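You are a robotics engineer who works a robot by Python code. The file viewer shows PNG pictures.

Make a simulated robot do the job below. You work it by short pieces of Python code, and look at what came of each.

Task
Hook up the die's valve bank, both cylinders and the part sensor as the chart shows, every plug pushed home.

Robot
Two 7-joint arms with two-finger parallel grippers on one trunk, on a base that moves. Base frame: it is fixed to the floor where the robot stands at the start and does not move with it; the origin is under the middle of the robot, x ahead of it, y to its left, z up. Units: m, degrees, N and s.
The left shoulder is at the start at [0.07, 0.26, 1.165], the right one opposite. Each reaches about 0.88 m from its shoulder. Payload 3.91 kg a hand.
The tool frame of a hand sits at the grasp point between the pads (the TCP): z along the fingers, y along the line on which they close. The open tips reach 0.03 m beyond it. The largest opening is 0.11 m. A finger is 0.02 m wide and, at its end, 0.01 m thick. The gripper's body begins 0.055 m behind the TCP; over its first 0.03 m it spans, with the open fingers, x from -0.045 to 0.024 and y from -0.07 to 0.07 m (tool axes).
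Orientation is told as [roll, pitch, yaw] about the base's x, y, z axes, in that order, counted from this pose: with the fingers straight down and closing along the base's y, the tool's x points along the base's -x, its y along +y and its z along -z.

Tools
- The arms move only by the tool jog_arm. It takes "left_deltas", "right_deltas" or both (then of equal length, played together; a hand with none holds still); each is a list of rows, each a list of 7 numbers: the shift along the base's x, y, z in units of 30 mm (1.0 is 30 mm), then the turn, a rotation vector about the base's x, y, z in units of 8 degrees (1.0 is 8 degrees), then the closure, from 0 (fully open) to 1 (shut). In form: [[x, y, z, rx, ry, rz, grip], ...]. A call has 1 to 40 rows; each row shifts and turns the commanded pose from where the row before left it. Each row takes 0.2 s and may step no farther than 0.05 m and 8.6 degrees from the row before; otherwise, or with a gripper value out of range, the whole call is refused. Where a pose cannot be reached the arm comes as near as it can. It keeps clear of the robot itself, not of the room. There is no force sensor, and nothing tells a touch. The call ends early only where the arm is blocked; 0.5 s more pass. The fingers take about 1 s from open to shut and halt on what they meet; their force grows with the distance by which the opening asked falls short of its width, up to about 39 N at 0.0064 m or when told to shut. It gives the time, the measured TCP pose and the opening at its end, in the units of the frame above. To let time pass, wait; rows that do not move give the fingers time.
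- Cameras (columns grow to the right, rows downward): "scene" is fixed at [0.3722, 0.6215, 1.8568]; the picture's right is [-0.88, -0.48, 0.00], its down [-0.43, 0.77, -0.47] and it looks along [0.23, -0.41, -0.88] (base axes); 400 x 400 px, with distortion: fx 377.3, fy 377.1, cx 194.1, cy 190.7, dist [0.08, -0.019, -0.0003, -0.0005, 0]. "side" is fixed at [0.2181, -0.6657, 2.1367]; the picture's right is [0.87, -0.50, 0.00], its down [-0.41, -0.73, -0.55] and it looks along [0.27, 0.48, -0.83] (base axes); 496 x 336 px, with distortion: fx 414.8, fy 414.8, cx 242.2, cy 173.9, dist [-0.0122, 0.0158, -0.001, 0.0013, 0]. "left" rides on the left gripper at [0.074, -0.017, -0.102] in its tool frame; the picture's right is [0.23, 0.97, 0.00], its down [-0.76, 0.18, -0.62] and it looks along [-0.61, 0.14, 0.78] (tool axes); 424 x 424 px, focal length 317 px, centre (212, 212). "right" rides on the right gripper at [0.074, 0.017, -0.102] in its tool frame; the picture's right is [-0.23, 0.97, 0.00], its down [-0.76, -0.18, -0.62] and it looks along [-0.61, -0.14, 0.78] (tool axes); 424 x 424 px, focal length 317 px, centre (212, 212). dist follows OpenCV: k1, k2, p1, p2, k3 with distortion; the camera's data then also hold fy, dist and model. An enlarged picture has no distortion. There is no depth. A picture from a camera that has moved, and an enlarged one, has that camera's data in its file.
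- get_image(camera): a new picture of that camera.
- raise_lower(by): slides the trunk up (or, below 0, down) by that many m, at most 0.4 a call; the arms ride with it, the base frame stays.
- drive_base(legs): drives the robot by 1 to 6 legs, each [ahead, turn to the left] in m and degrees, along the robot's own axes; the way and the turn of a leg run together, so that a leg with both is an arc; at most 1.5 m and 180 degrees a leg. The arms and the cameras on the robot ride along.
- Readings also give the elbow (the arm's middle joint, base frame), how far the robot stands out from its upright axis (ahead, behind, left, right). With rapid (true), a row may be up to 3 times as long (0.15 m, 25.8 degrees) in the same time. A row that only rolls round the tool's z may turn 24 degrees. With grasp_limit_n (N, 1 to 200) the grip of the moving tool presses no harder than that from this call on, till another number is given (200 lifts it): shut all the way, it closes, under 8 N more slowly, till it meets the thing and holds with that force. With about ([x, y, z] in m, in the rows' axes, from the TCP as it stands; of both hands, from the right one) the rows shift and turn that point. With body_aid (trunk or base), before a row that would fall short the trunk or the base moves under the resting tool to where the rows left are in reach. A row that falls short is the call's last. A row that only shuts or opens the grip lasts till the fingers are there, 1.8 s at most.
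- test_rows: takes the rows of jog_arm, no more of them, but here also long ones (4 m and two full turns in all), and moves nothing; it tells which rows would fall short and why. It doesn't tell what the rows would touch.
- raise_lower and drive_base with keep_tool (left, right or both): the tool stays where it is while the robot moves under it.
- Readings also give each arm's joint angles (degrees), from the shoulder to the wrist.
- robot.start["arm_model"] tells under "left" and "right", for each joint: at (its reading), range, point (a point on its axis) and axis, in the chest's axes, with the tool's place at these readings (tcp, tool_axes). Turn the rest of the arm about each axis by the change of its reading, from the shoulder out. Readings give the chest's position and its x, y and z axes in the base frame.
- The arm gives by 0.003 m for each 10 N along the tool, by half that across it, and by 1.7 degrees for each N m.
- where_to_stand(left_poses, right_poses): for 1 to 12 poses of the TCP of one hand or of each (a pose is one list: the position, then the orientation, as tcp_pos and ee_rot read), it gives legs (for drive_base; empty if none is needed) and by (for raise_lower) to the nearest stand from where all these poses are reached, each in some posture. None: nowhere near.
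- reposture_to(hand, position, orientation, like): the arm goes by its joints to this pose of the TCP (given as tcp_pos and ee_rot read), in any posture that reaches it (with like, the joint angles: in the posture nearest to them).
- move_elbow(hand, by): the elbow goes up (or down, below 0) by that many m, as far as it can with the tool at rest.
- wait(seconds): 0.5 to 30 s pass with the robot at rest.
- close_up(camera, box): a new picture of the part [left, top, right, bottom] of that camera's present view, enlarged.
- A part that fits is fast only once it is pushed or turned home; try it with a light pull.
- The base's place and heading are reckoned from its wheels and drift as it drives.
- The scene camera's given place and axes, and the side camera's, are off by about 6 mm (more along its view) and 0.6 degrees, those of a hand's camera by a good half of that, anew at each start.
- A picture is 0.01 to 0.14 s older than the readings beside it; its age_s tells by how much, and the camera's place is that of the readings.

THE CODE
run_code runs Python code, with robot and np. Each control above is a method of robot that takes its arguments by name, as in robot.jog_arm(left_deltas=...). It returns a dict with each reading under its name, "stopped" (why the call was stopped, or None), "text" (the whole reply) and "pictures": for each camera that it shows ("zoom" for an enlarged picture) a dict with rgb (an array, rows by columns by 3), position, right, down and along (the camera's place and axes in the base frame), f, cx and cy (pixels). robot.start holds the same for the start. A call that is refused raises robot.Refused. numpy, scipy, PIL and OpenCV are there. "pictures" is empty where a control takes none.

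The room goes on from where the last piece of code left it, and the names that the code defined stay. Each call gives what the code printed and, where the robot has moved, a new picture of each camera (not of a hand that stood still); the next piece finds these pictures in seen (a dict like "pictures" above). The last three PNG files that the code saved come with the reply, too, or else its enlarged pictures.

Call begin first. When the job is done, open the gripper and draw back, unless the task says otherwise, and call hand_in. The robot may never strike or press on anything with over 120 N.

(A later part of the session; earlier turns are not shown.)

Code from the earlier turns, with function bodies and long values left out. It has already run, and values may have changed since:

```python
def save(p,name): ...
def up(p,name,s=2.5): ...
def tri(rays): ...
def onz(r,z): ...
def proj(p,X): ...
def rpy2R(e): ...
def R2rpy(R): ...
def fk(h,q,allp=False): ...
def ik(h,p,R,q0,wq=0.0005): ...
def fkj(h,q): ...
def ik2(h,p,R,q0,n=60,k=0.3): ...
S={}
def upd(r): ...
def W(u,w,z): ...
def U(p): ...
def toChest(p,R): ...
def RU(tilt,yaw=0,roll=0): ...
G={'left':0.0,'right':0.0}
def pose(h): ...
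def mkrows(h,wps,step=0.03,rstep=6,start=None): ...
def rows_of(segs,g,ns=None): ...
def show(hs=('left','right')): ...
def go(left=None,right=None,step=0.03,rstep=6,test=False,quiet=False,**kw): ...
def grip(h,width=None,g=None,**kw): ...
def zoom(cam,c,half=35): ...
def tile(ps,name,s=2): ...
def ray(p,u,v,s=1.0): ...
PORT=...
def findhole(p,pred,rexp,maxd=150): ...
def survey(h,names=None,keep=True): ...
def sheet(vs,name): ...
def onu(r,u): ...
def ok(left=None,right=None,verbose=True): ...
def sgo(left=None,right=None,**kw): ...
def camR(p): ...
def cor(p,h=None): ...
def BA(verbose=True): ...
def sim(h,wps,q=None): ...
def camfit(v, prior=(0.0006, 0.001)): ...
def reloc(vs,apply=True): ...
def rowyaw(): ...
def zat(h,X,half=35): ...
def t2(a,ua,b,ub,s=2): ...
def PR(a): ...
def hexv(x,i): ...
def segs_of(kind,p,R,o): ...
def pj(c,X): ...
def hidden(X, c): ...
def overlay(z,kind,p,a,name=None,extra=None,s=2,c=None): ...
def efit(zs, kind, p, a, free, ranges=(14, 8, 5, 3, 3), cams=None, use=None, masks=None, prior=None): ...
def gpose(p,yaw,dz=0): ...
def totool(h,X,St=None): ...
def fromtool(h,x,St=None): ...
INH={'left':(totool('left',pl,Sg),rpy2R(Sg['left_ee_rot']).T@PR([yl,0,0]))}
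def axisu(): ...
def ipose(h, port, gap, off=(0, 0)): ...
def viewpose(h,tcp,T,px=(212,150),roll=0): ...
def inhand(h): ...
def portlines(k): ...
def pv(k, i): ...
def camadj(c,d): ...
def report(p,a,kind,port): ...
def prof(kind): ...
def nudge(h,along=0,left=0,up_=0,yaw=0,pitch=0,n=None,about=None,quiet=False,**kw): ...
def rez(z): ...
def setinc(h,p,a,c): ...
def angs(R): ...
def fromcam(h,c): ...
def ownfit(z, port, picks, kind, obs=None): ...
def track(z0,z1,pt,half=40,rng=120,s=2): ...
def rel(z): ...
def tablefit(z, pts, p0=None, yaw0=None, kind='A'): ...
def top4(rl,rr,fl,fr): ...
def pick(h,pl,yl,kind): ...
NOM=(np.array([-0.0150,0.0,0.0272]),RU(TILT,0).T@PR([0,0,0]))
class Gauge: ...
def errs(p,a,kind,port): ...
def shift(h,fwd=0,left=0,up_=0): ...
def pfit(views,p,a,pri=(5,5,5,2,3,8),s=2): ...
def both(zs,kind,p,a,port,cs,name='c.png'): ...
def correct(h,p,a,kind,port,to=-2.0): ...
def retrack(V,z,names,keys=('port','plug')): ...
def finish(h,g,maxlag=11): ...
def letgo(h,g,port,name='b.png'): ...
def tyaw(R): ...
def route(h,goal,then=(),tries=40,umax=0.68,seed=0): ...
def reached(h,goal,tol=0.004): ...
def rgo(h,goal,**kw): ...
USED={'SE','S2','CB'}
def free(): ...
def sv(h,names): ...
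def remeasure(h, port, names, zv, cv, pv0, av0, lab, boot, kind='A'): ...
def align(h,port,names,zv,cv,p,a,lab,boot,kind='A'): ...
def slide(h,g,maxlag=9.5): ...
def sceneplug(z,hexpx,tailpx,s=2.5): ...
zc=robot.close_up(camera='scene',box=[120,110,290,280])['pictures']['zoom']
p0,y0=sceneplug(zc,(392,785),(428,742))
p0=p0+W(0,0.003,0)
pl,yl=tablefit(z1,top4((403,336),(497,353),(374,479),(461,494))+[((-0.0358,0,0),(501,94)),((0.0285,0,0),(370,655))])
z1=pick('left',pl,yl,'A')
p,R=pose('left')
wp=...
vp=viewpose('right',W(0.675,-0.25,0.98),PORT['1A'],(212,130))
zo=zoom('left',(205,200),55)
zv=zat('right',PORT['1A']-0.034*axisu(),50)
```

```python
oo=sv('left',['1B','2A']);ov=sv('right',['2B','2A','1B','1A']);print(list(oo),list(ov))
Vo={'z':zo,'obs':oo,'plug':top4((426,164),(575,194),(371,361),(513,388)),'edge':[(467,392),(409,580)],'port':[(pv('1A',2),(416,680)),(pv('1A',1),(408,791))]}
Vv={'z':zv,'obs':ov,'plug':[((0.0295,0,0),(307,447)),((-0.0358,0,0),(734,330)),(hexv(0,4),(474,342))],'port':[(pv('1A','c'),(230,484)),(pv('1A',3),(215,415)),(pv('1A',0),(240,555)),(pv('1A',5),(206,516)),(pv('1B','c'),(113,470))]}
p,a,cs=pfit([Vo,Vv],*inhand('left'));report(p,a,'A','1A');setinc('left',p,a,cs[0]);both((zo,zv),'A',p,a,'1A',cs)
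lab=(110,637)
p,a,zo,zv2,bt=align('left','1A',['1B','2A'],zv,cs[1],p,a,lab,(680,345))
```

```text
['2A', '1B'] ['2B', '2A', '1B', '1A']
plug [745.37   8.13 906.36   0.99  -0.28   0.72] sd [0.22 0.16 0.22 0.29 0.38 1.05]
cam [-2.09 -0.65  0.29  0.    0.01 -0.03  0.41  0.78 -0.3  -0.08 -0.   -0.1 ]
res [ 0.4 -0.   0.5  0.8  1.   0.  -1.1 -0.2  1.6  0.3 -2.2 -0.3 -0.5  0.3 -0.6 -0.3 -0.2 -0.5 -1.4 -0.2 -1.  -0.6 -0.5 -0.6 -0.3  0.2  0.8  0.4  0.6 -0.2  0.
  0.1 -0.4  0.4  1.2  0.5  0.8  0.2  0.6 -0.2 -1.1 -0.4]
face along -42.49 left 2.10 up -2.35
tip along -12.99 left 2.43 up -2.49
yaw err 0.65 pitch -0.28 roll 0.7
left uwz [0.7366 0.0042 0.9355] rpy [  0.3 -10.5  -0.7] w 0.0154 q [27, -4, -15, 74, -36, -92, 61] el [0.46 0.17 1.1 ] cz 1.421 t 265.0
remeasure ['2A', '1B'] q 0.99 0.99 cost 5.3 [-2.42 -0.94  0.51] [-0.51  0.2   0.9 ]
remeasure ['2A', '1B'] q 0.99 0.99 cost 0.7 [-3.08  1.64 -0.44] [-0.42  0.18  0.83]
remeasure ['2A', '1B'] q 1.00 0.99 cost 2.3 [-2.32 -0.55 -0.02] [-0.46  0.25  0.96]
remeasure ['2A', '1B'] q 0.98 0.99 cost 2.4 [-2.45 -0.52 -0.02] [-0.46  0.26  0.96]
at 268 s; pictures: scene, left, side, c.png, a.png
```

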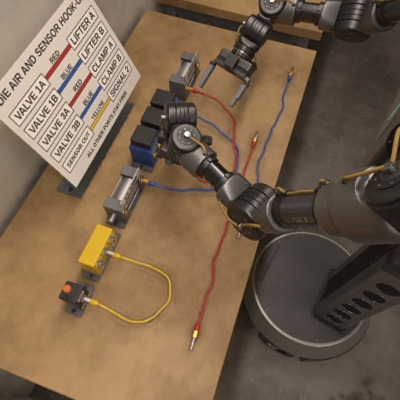

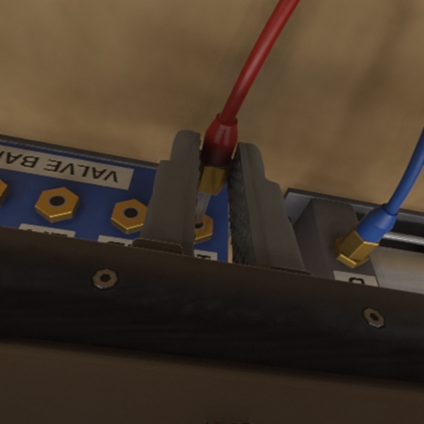

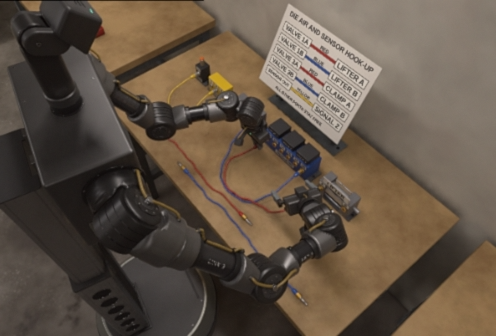

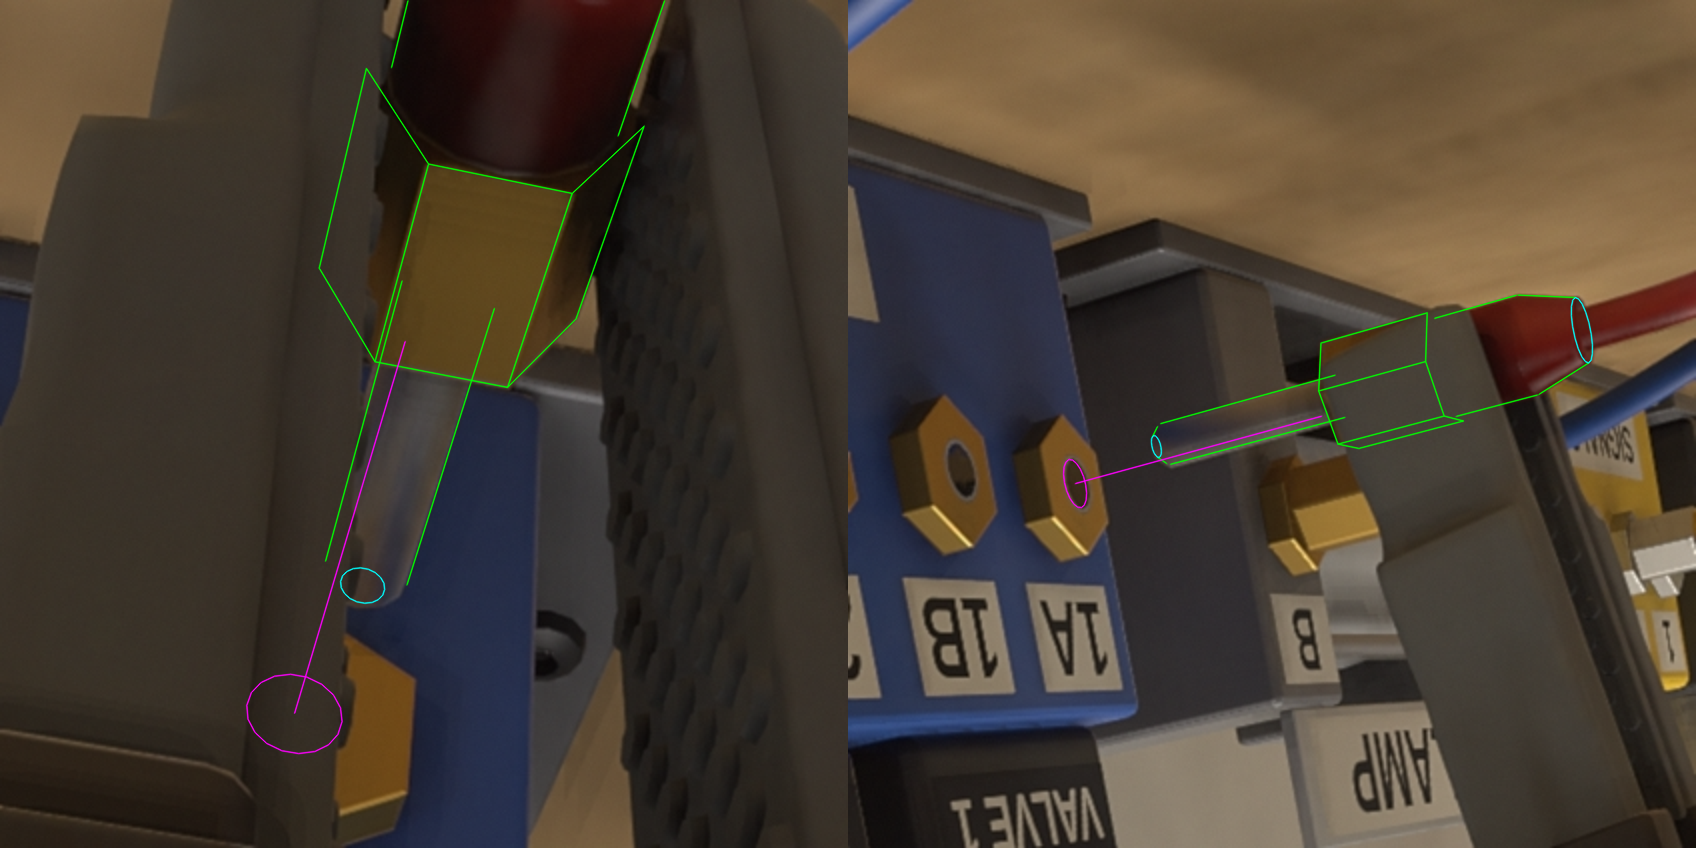

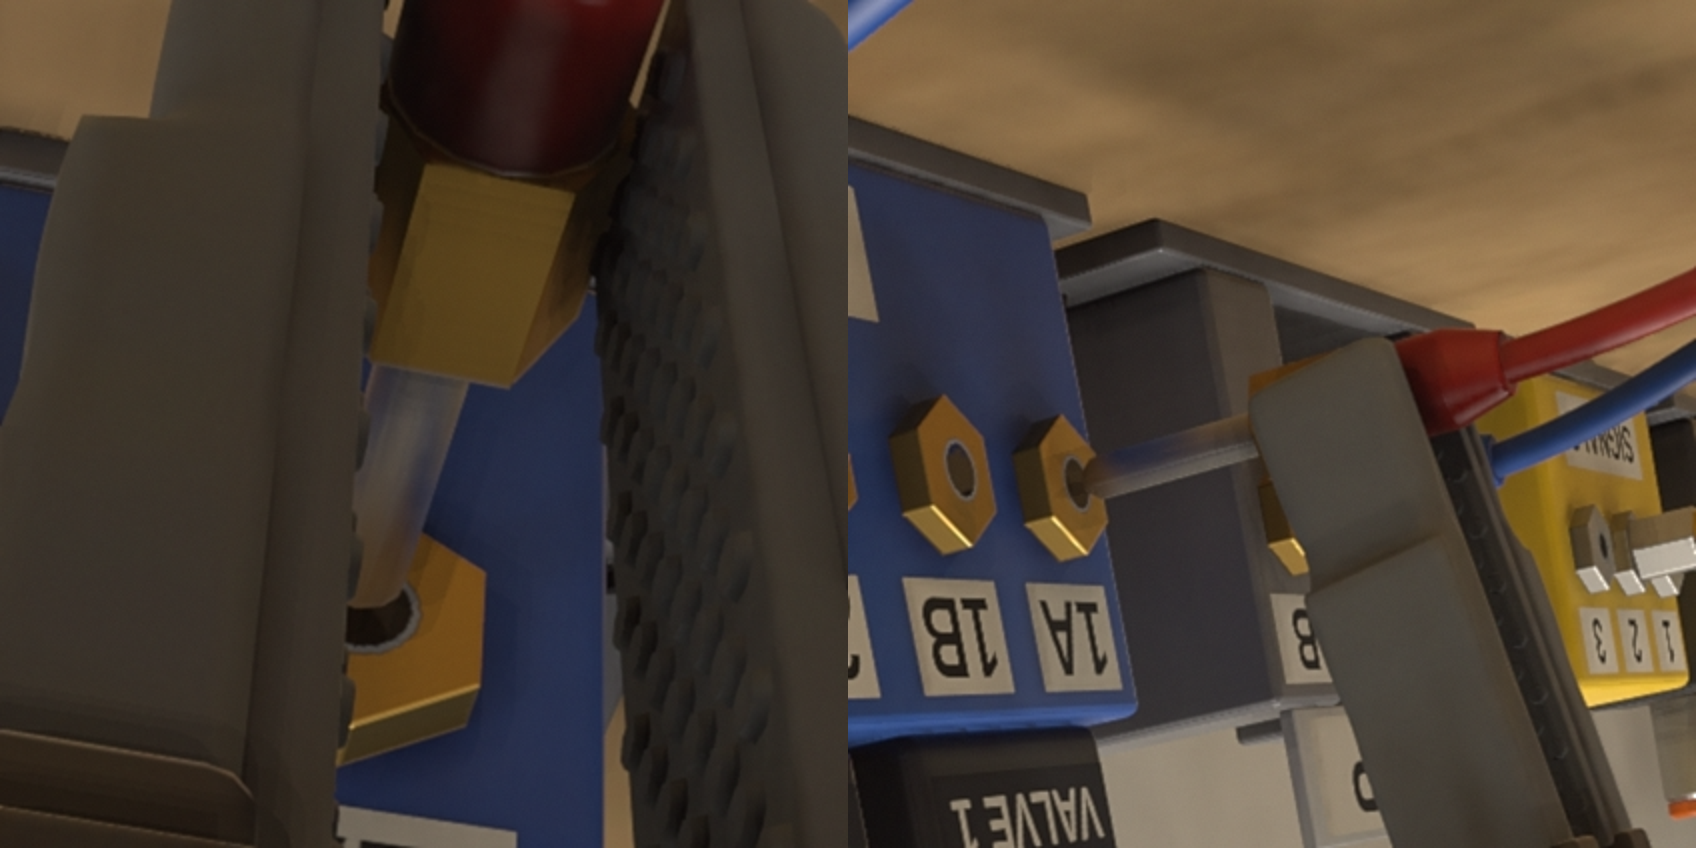

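```python
g=Gauge(zv2,cs[1],p,a,'1A',lab,bt);slide('left',g)
tile([rez(zo),g.z],'a.png')
if g.gap<0.9 and letgo('left',g,'1A'):
    USED.add('1A')
```

```text
cmd 5.0 gap 27.21 lag 0.3 dz 0.37 flex 1.5 q 0.98 0.99
cmd 10.0 gap 22.09 lag 0.1 dz 0.33 flex 1.4 q 0.98 0.98
cmd 15.0 gap 18.99 lag 2.0 dz 0.23 flex -2.2 q 0.99 0.97
cmd 20.0 gap 13.16 lag 1.2 dz 0.18 flex -1.2 q 0.98 0.95
cmd 25.0 gap 10.79 lag 3.8 dz 0.65 flex -10.3 q 0.99 0.92
cmd 30.0 gap 5.95 lag 4.0 dz 0.67 flex -7.0 q 0.98 0.89
cmd 32.5 gap 3.48 lag 4.0 dz 0.73 flex -7.9 q 0.99 0.88
cmd 35.0 gap 1.54 lag 4.6 dz 0.78 flex -8.8 q 0.97 0.86
cmd 37.5 gap 0.30 lag 5.8 dz 0.71 flex -10.2 q 0.98 0.87
cmd 40.0 gap 0.08 lag 8.1 dz 0.95 flex -17.1 q 0.97 0.86
cmd 42.5 gap 0.13 lag 10.7 dz 1.06 flex -22.5 q 0.97 0.85
cmd 29.3 gap 0.15 lag -2.5 dz 0.13 flex 7.4 q 0.97 0.88
cmd 34.3 gap 0.26 lag 2.6 dz 0.39 flex -4.0 q 0.99 0.87
cmd 31.7 gap 0.23 lag -0.0 dz 0.13 flex 1.7 q 0.98 0.87
left width 0.0272
left uwz [0.7485 0.0041 0.9745] rpy [  0.3 -20.    0.2] w 0.0272 q [27, 0, -20, 83, -37, -92, 68] el [0.46 0.2  1.1 ] cz 1.4198 t 281.4
cmd 31.7 gap 1.14 lag 0.9 dz -12.29 flex -0.7 q 0.98 0.74
at 281 s; pictures: scene, left, side, a.png, b.png
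```

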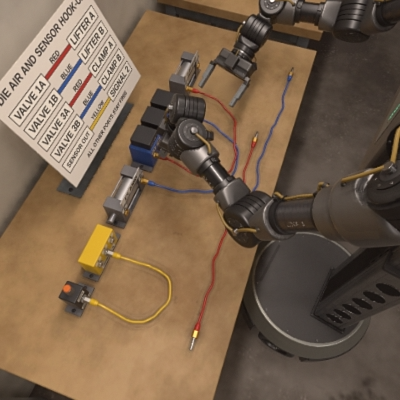

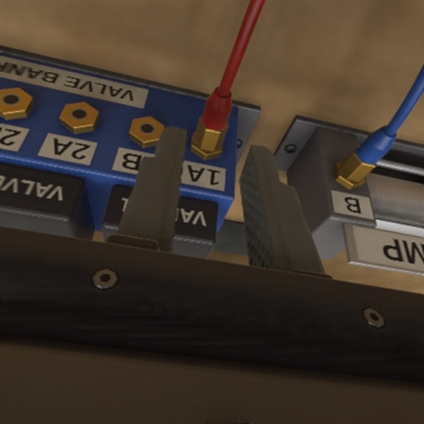

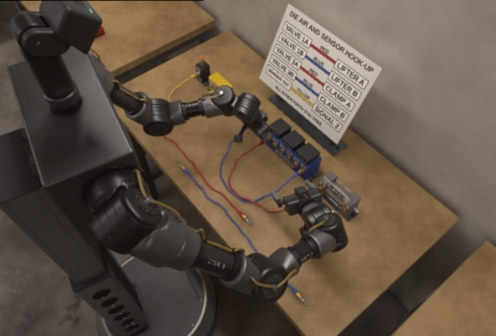

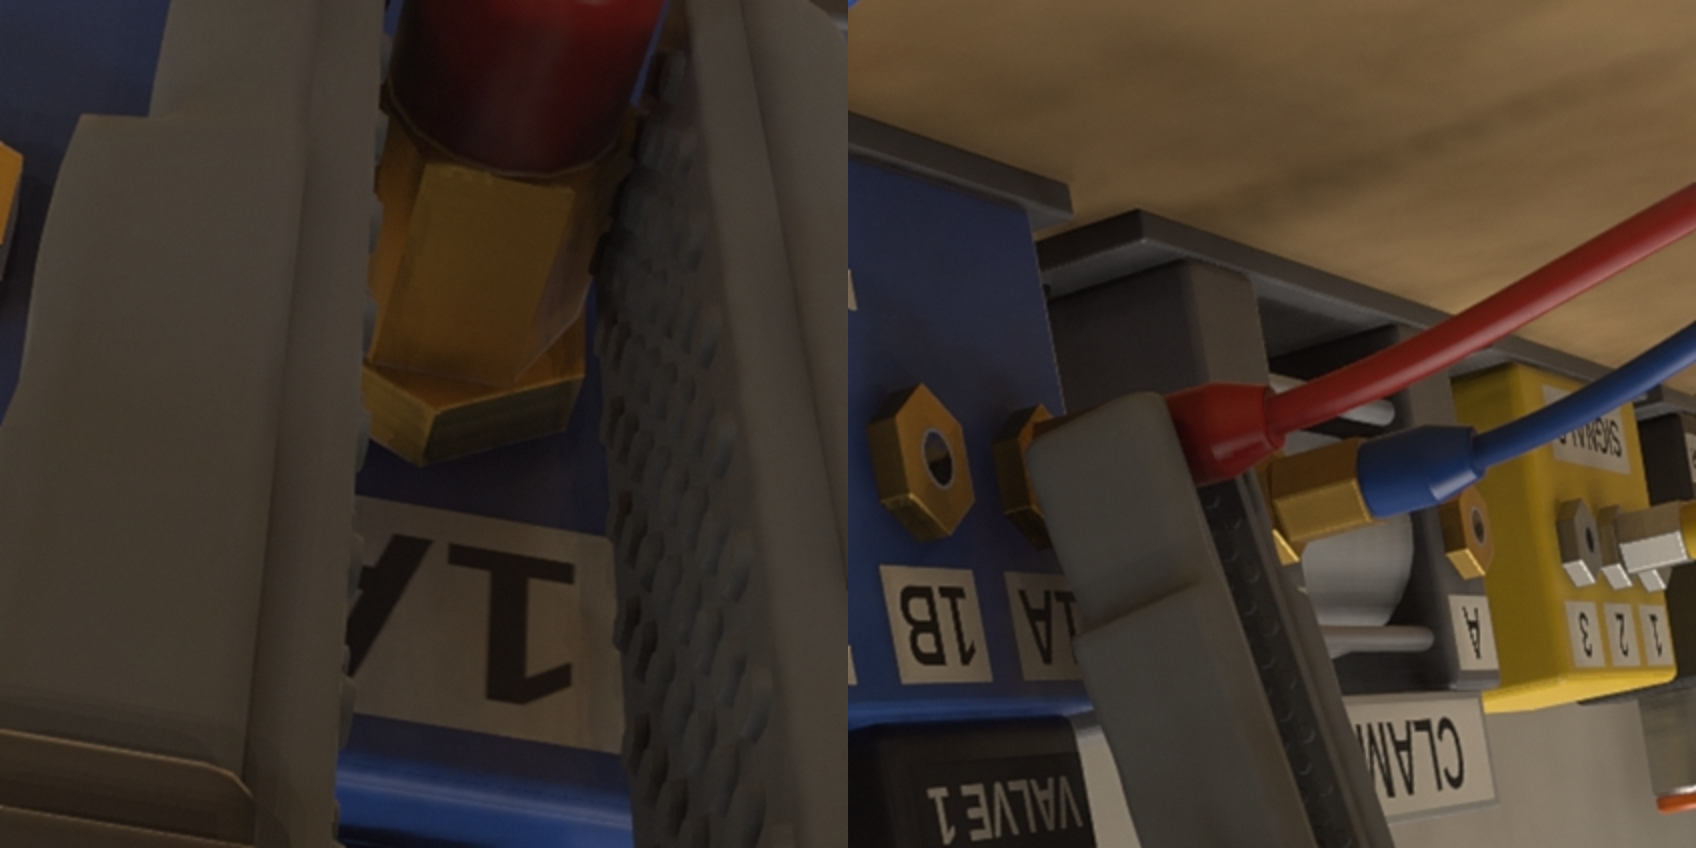

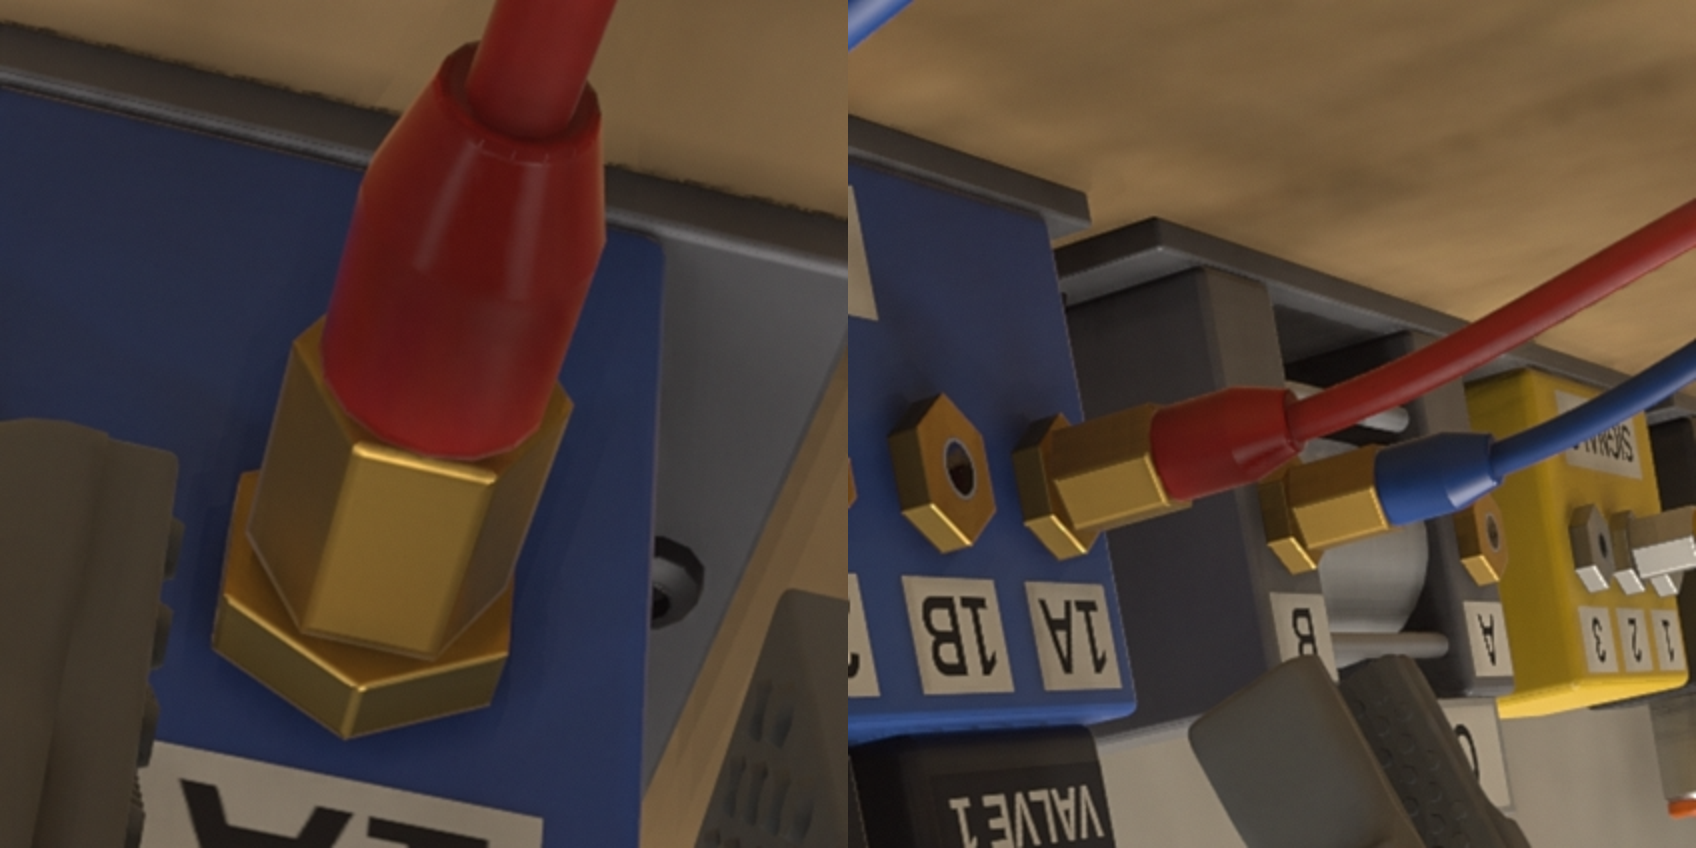

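```python
rgo('left',(W(0.67,0.22,1.0),RU(40,-5)))
rgo('right',(W(0.60,-0.36,1.0),RU(45,0)))
r=upd(robot.drive_base(legs=[[0,14]]));show();print(S['robot x, y, heading'])
vs=[survey('left',free(),keep=False),survey('right',free(),keep=False)];print([list(v['obs']) for v in vs]);reloc(vs);print(rowyaw())
zc=robot.close_up(camera='scene',box=[130,60,320,250])['pictures']['zoom'];up(zc,'c.png',2.5)
```

```text
route 0 [([0.68, 0.06, 0.98], [25.0, -1.0]), ([0.68, 0.11, 0.99], [30.0, -2.0]), ([0.68, 0.17, 0.99], [35.0, -4.0]), ([0.67, 0.22, 1.0], [40.0, -5.0])]
left uwz [0.67   0.2219 1.0009] rpy [ -0.3 -40.2  -5.2] w 0.0272 q [-3, 23, -1, 121, -42, -72, 62] el [0.3  0.38 1.06] cz 1.418 t 283.6
route 0 [([0.66, -0.28, 0.99], [55.0, 53.0]), ([0.64, -0.3, 0.99], [51.0, 35.0]), ([0.62, -0.33, 1.0], [48.0, 18.0]), ([0.6, -0.36, 1.0], [45.0, -0.0])]
right uwz [ 0.5999 -0.3624  1.    ] rpy [  0.1 -44.9   0. ] w 0.1099 q [2, 26, -9, 115, -40, -59, 53] el [ 0.18 -0.43  1.08] cz 1.4202 t 286.5
left uwz [0.6019 0.3407 0.9987] rpy [ -0.2 -40.1   8.8] w 0.0272 q [-3, 23, -2, 121, -42, -72, 62] el [0.21 0.41 1.07] cz 1.4202 t 288.2
right uwz [ 0.674  -0.2422  1.0008] rpy [ -0.1 -44.7  14.3] w 0.1099 q [2, 26, -9, 115, -40, -59, 53] el [ 0.29 -0.41  1.08] cz 1.4202 t 288.2
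[0.1487, 0.0253, 12.5]
[['CA', 'S3'], ['3A', '2B', '2A']]
reloc mm [ 0.7056 -1.7422] deg -0.28564032990142035 cost 1.0170709451806863
0.05262001100255476
at 288 s; pictures: scene, right, left, side, c.png
```

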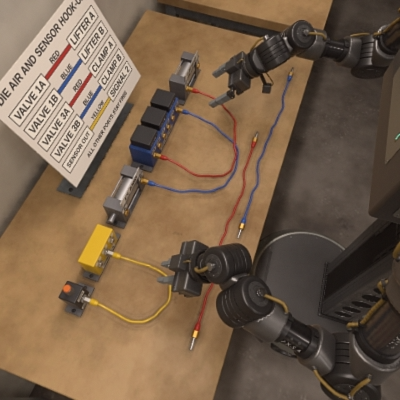

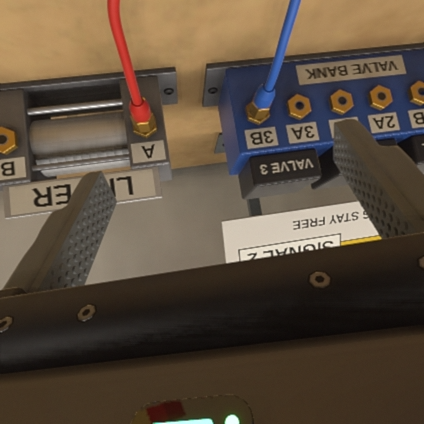

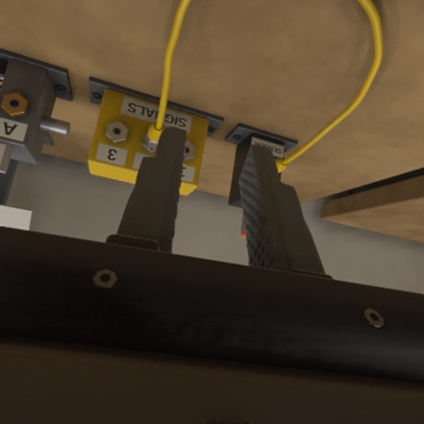

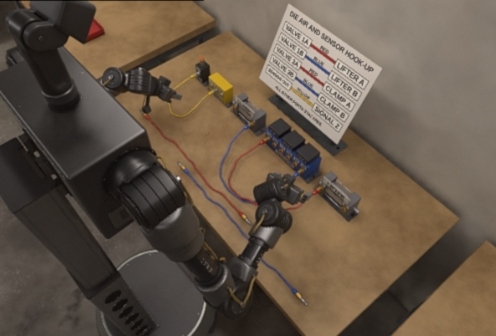

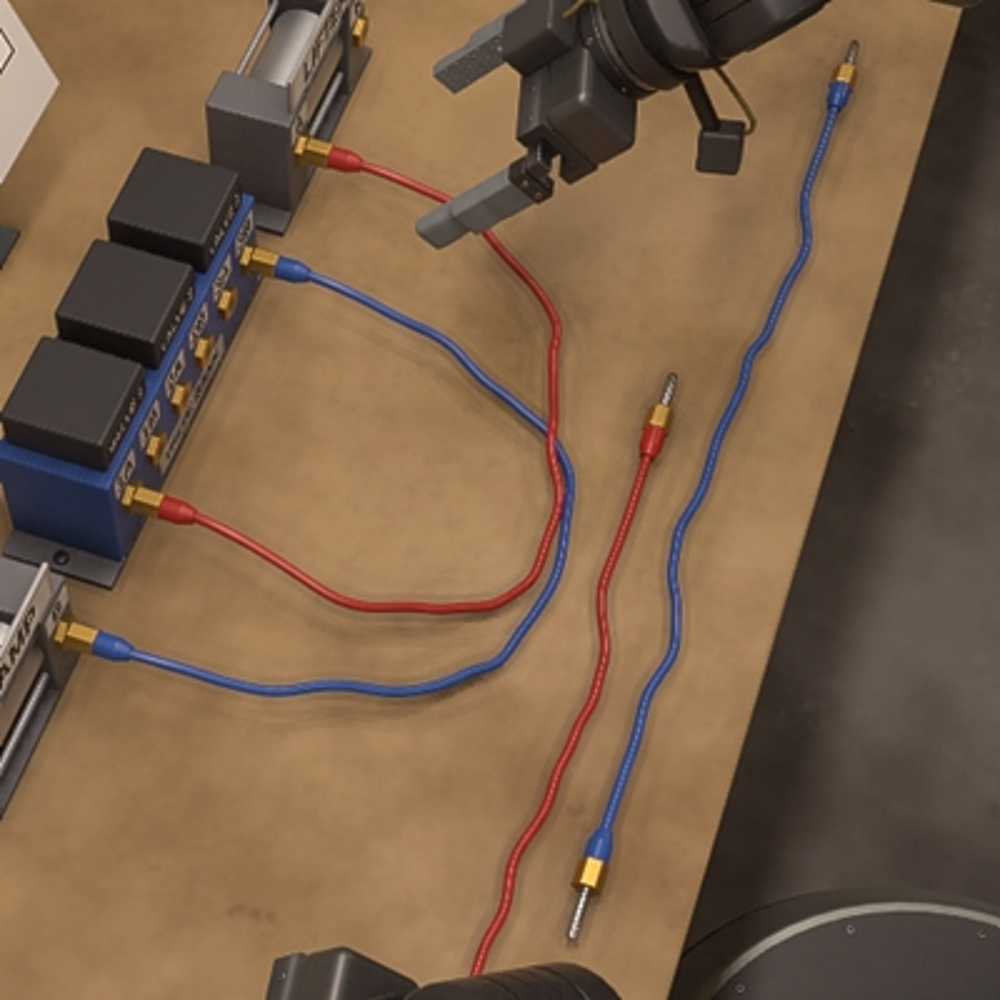

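```python
p0,y0=sceneplug(zc,(659,416),(648,458));p0=p0+W(0.004,0.004,0)
G['right']=1-0.032/0.11
if rgo('right',gpose(p0,y0,0.033),then=[gpose(p0,y0,0)]):
    z1=zat('right',p0,75);up(z1,'a.png',2)
```

```text
[ 0.5255 -0.1933  0.8676] -86.46953368404061
route 0 [([0.64, -0.22, 0.98], [36.0, -11.0]), ([0.6, -0.21, 0.96], [27.0, -36.0]), ([0.56, -0.19, 0.95], [19.0, -61.0]), ([0.53, -0.17, 0.93], [10.0, -86.0])]
right uwz [ 0.5267 -0.17    0.9247] rpy [  0.  -10.2 -86.9] w 0.0323 q [9, 18, -47, 111, 30, -114, 107] el [ 0.32 -0.35  1.06] cz 1.4206 t 292.6
at 293 s; pictures: scene, right, side, a.png
```

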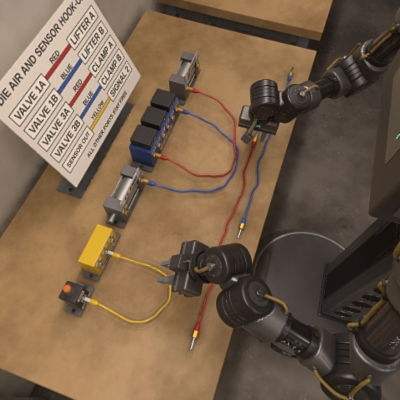

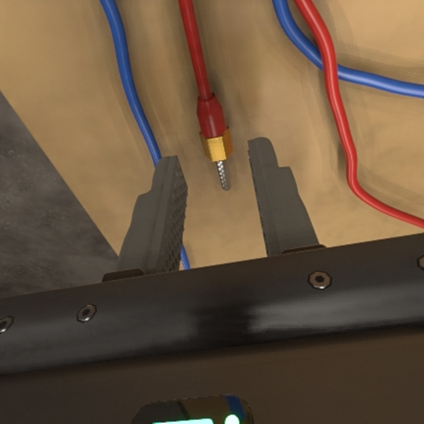

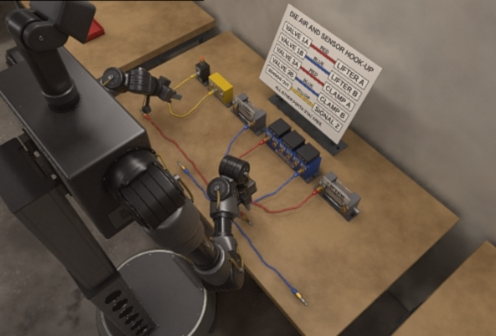

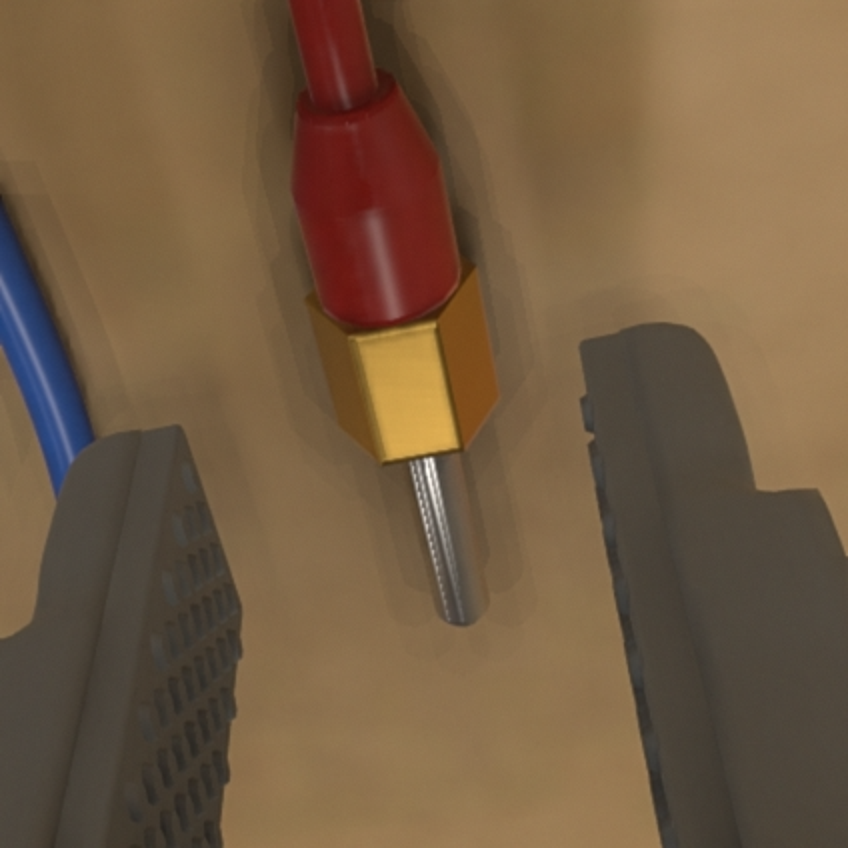

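```python
pl,yl=tablefit(z1,top4((347,336),(438,319),(382,465),(463,450))+[((-0.0358,0,0),(345,97)),((0.0285,0,0),(461,608))])
G['right']=1-0.027/0.11
z1=pick('right',pl,yl,'A')
p,R=pose('right')
wp=[(p+W(0.003,0,0.03),R),(W(0.57,-0.17,0.96),RU(22,-75)),(W(0.64,-0.16,0.965),RU(20,-45)),(W(0.70,-0.145,0.955),RU(15,-12)),ipose('right','3A',0.055)]
print(ok(None,wp+[ipose('right','3A',-0.01)]))
```

```text
plug [ 529.1 -187.8  -88.3] res [ 1.2 -0.4 -2.4  0.1 -0.5  2.2  0.2  2.5  0.1 -5.3  1.8  3.6]
right uwz [ 0.529  -0.1688  0.8921] rpy [  0.4 -10.2 -88.4] w 0.0274 q [7, 17, -46, 106, 32, -108, 106] el [ 0.31 -0.34  1.06] cz 1.4206 t 294.3
right hand would fall short: row 2, 3 (row 2: joint 6 at its end (1 is at the shoulder); short by 0.04 m and 13.0 degrees; another posture of the arm reaches the last pose; with body_aid the robot looks for a place from which the rows are in reach)
False
at 294 s; pictures: scene, right, side, a.png
```

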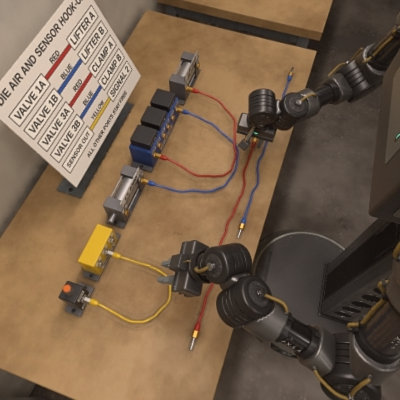

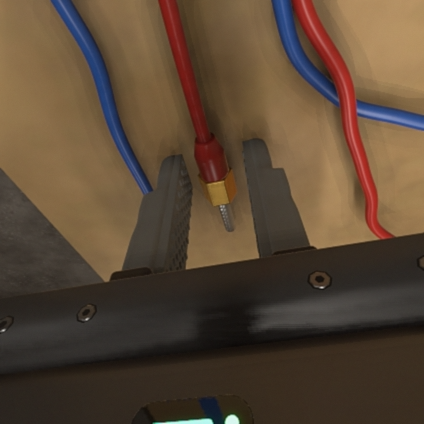

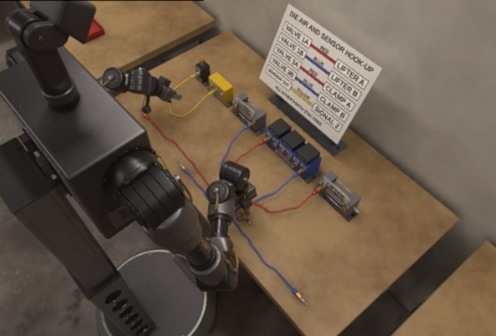

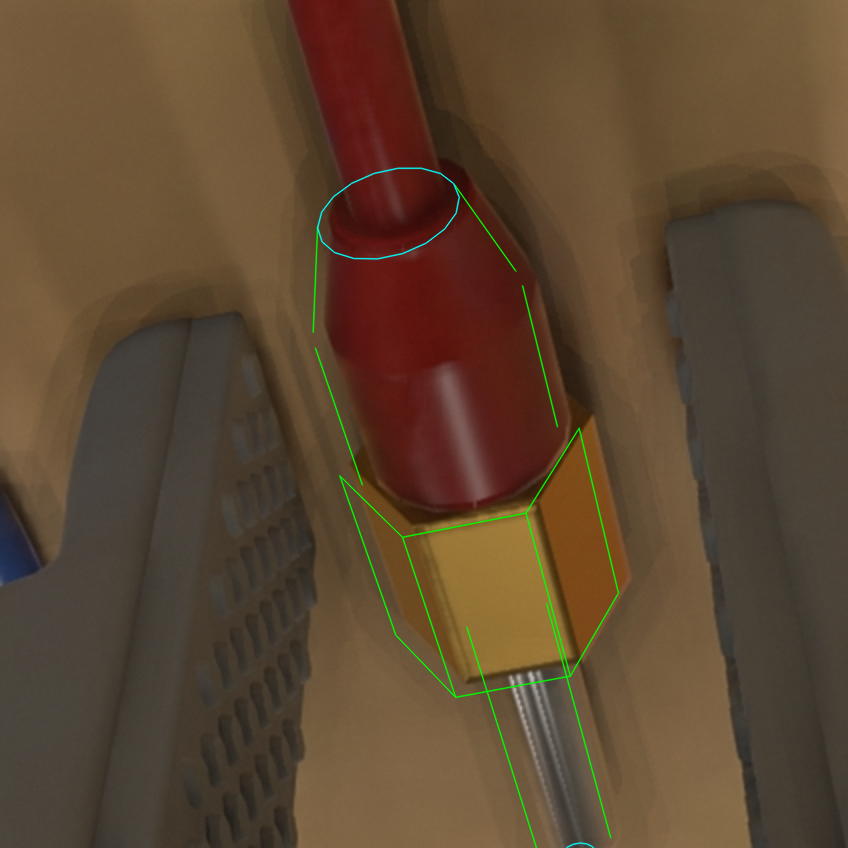

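```python
cands=[[(p+W(0.003,0,0.03),R),(W(0.55,-0.17,0.935),RU(18,-60)),(W(0.62,-0.16,0.95),RU(22,-35)),(W(0.70,-0.145,0.95),RU(15,-10))],
[(p+W(0.003,0,0.03),R),(W(0.57,-0.17,0.935),RU(10,-80,12)),(W(0.64,-0.16,0.945),RU(15,-45,10)),(W(0.70,-0.145,0.945),RU(12,-10))],
[(p+W(0.003,0,0.03),R),(W(0.57,-0.17,0.935),RU(10,-80,-12)),(W(0.64,-0.16,0.945),RU(15,-45,-10)),(W(0.70,-0.145,0.945),RU(12,-10))],
[(p+W(0.003,0,0.03),R),(W(0.57,-0.17,0.93),RU(10,-75)),(W(0.64,-0.16,0.94),RU(12,-45)),(W(0.70,-0.145,0.945),RU(12,-10))]]
print([ok(None,c_+[ipose('right','3A',0.055),ipose('right','3A',-0.01)]) for c_ in cands])
```

```text
right hand would fall short: row 2, 3 (row 2: joint 6 at its end (1 is at the shoulder); short by 0.03 m and 10.0 degrees; another posture of the arm reaches the last pose; with body_aid the robot looks for a place from which the rows are in reach)
[True, True, False, True]
at 294 s; pictures: scene, side
```

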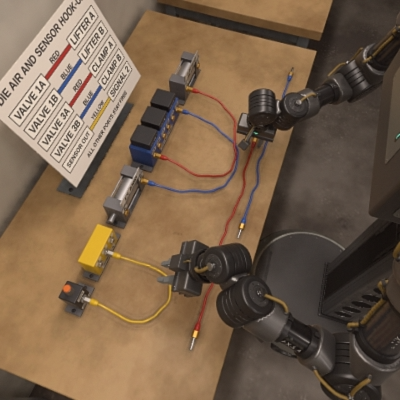

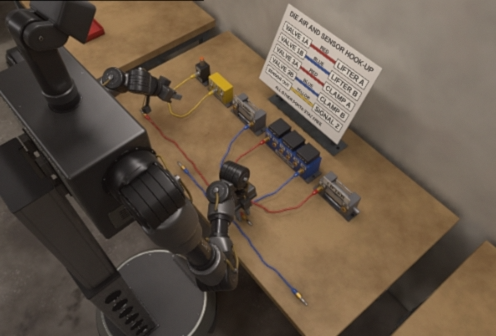

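```python
grip('right',g=1.0)
go(None,cands[1]+[ipose('right','3A',0.055)],step=0.02);go(None,[ipose('right','3A',0.040)],step=0.012)
G['left']=0
vp=viewpose('left',W(0.675,0.11,0.985),PORT['3A'],(212,130));rgo('left',vp)
zo=zoom('right',(219,205),55);zv=zat('left',PORT['3A']-0.034*axisu(),50);up(zo,'a.png',2);up(zv,'b.png',2)
```

```text
right width 0.0154
right uwz [ 0.7118 -0.1442  0.9335] rpy [-0.1 -9.9 -0.1] w 0.0154 q [19, -2, -12, 86, -2, -95, 18] el [ 0.38 -0.23  1.07] cz 1.4206 t 299.4
right uwz [ 0.7269 -0.1431  0.9351] rpy [-0.1 -9.9 -0.2] w 0.0154 q [21, -2, -12, 82, -2, -94, 18] el [ 0.4  -0.23  1.08] cz 1.4206 t 300.3
route 0 [([0.62, 0.28, 1.0], [44.0, -11.0]), ([0.64, 0.23, 0.99], [48.0, -31.0]), ([0.66, 0.17, 0.99], [53.0, -51.0]), ([0.68, 0.11, 0.98], [57.0, -70.0])]
left uwz [0.6742 0.109  0.9868] rpy [ -0.2 -57.1 -70.1] w 0.1098 q [25, 20, -25, 84, -64, -14, 24] el [0.38 0.39 1.11] cz 1.4191 t 303.9
at 304 s; pictures: scene, right, left, side, a.png, b.png
```

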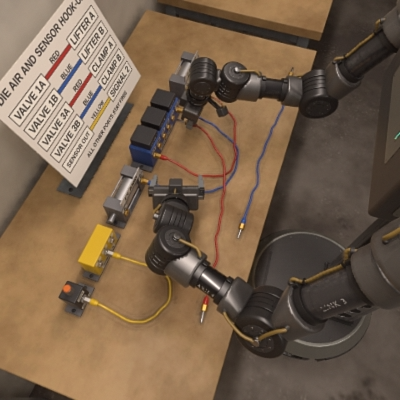

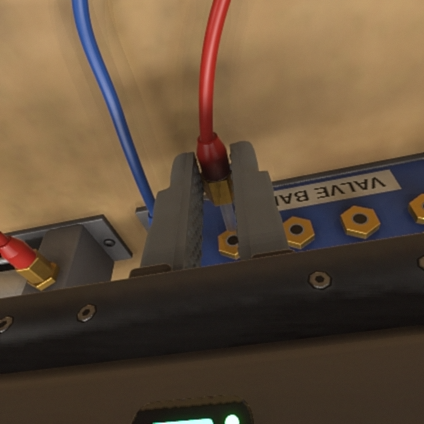

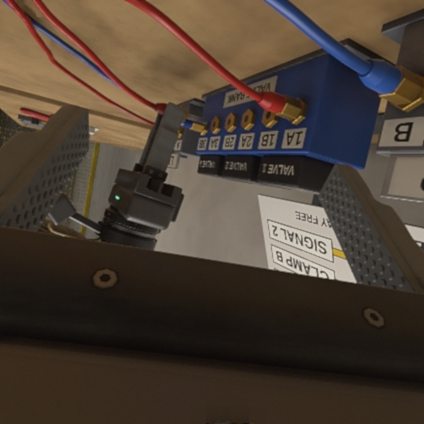

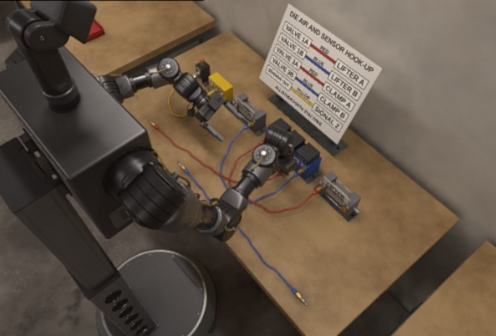

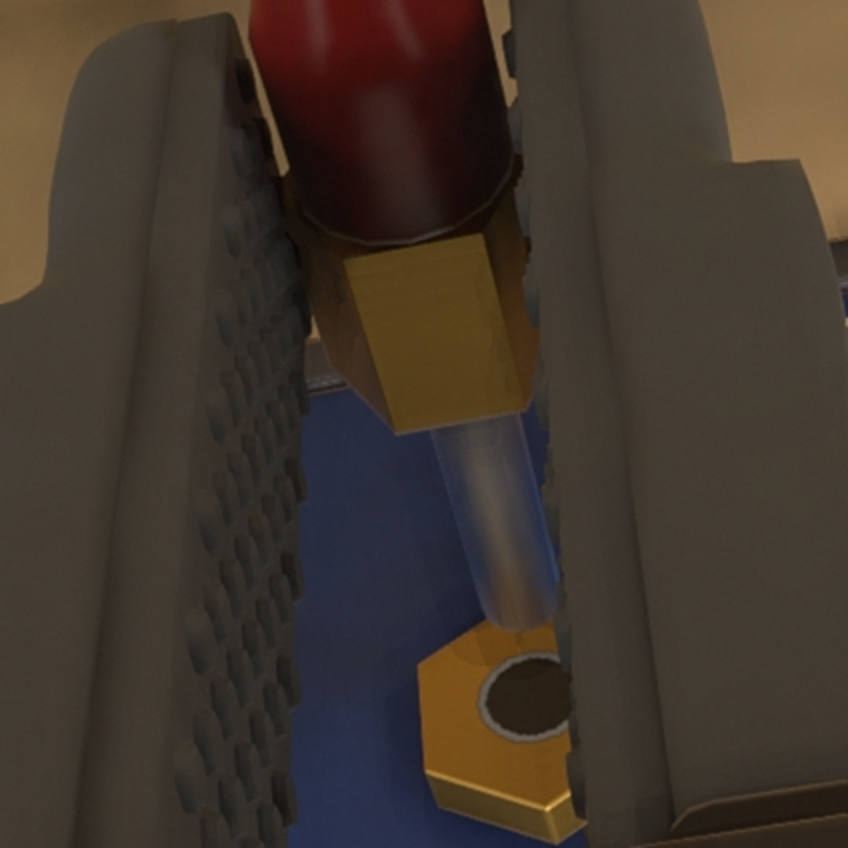

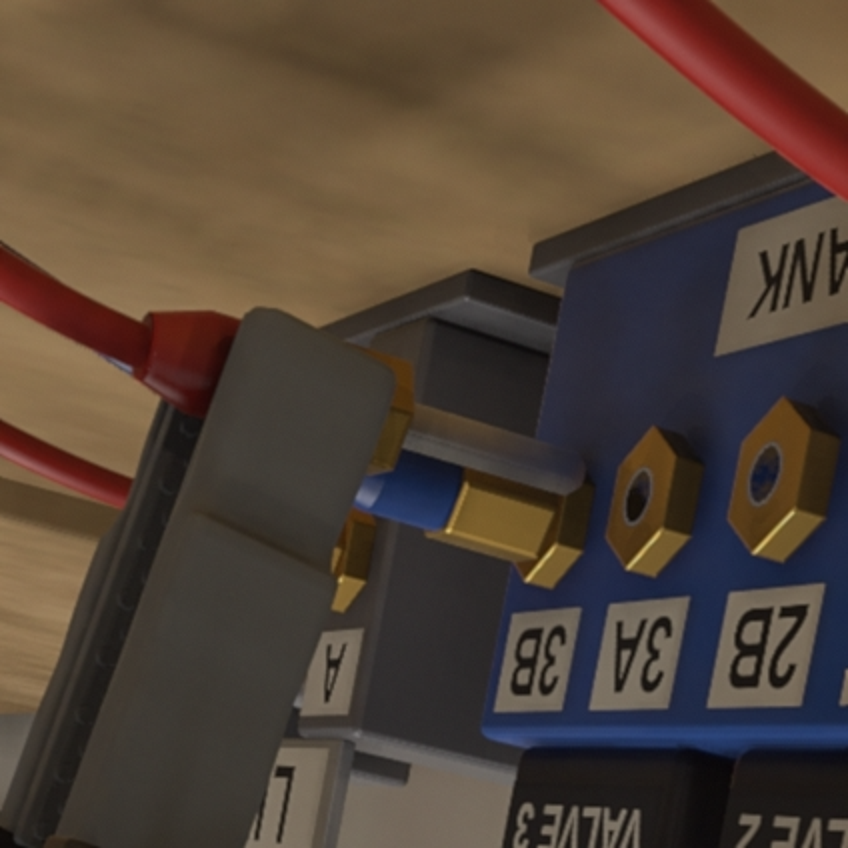

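```python
oo=sv('right',['2B','2A']);ov=sv('left',['3A','2B','2A','1B']);print(list(oo),list(ov))
Vo={'z':zo,'obs':oo,'plug':top4((344,259),(484,233),(396,436),(526,411)),'edge':[(433,441),(479,603),(523,425),(555,575)],'port':[(pv('3A',4),(417,664)),(pv('3A',5),(425,770)),(pv('3A',0),(546,808))]}
Vv={'z':zv,'obs':ov,'plug':[((0.0295,0,0),(582,472)),((-0.0358,0,0),(142,347)),(hexv(0,5),(411,365)),(hexv(0,0),(414,415)),(hexv(0,1),(394,469))],'port':[(pv('3A','c'),(638,496)),(pv('3A',3),(654,425)),(pv('3A',0),(625,569)),(pv('3A',1),(661,528))]}
p,a,cs=pfit([Vo,Vv],*inhand('right'));report(p,a,'A','3A');setinc('right',p,a,cs[0]);both((zo,zv),'A',p,a,'3A',cs)
lab=(762,648)
p,a,zo,zv2,bt=align('right','3A',['2B','2A'],zv,cs[1],p,a,lab,(195,360))
```

```text
['2B', '2A'] ['3A', '2B', '2A', '1B']
plug [ 748.23 -142.27  909.     -0.95   -0.59   -0.21] sd [0.2  0.14 0.18 0.28 0.39 0.98]
cam [ 0.39 -0.17 -0.33  0.    0.01  0.   -0.67  0.33 -1.16  0.03  0.04 -0.08]
res [ 0.2 -0.2 -0.2  0.3 -0.4  0.1  1.2  0.1 -1.   0.6  1.2 -1.1 -1.   0.2  0.5  0.4  1.8 -0.3  0.1 -0.2  0.1  0.1 -0.2  0.3 -0.7 -0.1 -0.1 -0.1 -0.4  0.4 -1.4
  0.9  0.5  0.3  0.2 -0.3  0.1 -0.6 -0.3 -0.  -0.  -0.8  0.1 -0.1  0.6 -0.1  0.9 -0.2]
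face along -39.83 left 1.59 up -0.13
tip along -10.33 left 1.07 up -0.44
yaw err -1.01 pitch -0.59 roll -0.2
right uwz [ 0.7359 -0.1448  0.9348] rpy [  0.1 -10.4   0.7] w 0.0154 q [22, -2, -11, 81, -3, -93, 16] el [ 0.4  -0.23  1.08] cz 1.4192 t 304.7
remeasure ['2B', '2A'] q 0.99 0.99 cost 1.7 [-2.6   0.09 -0.05] [-0.18 -0.08 -0.22]
at 305 s; pictures: scene, right, side, c.png, a.png
```

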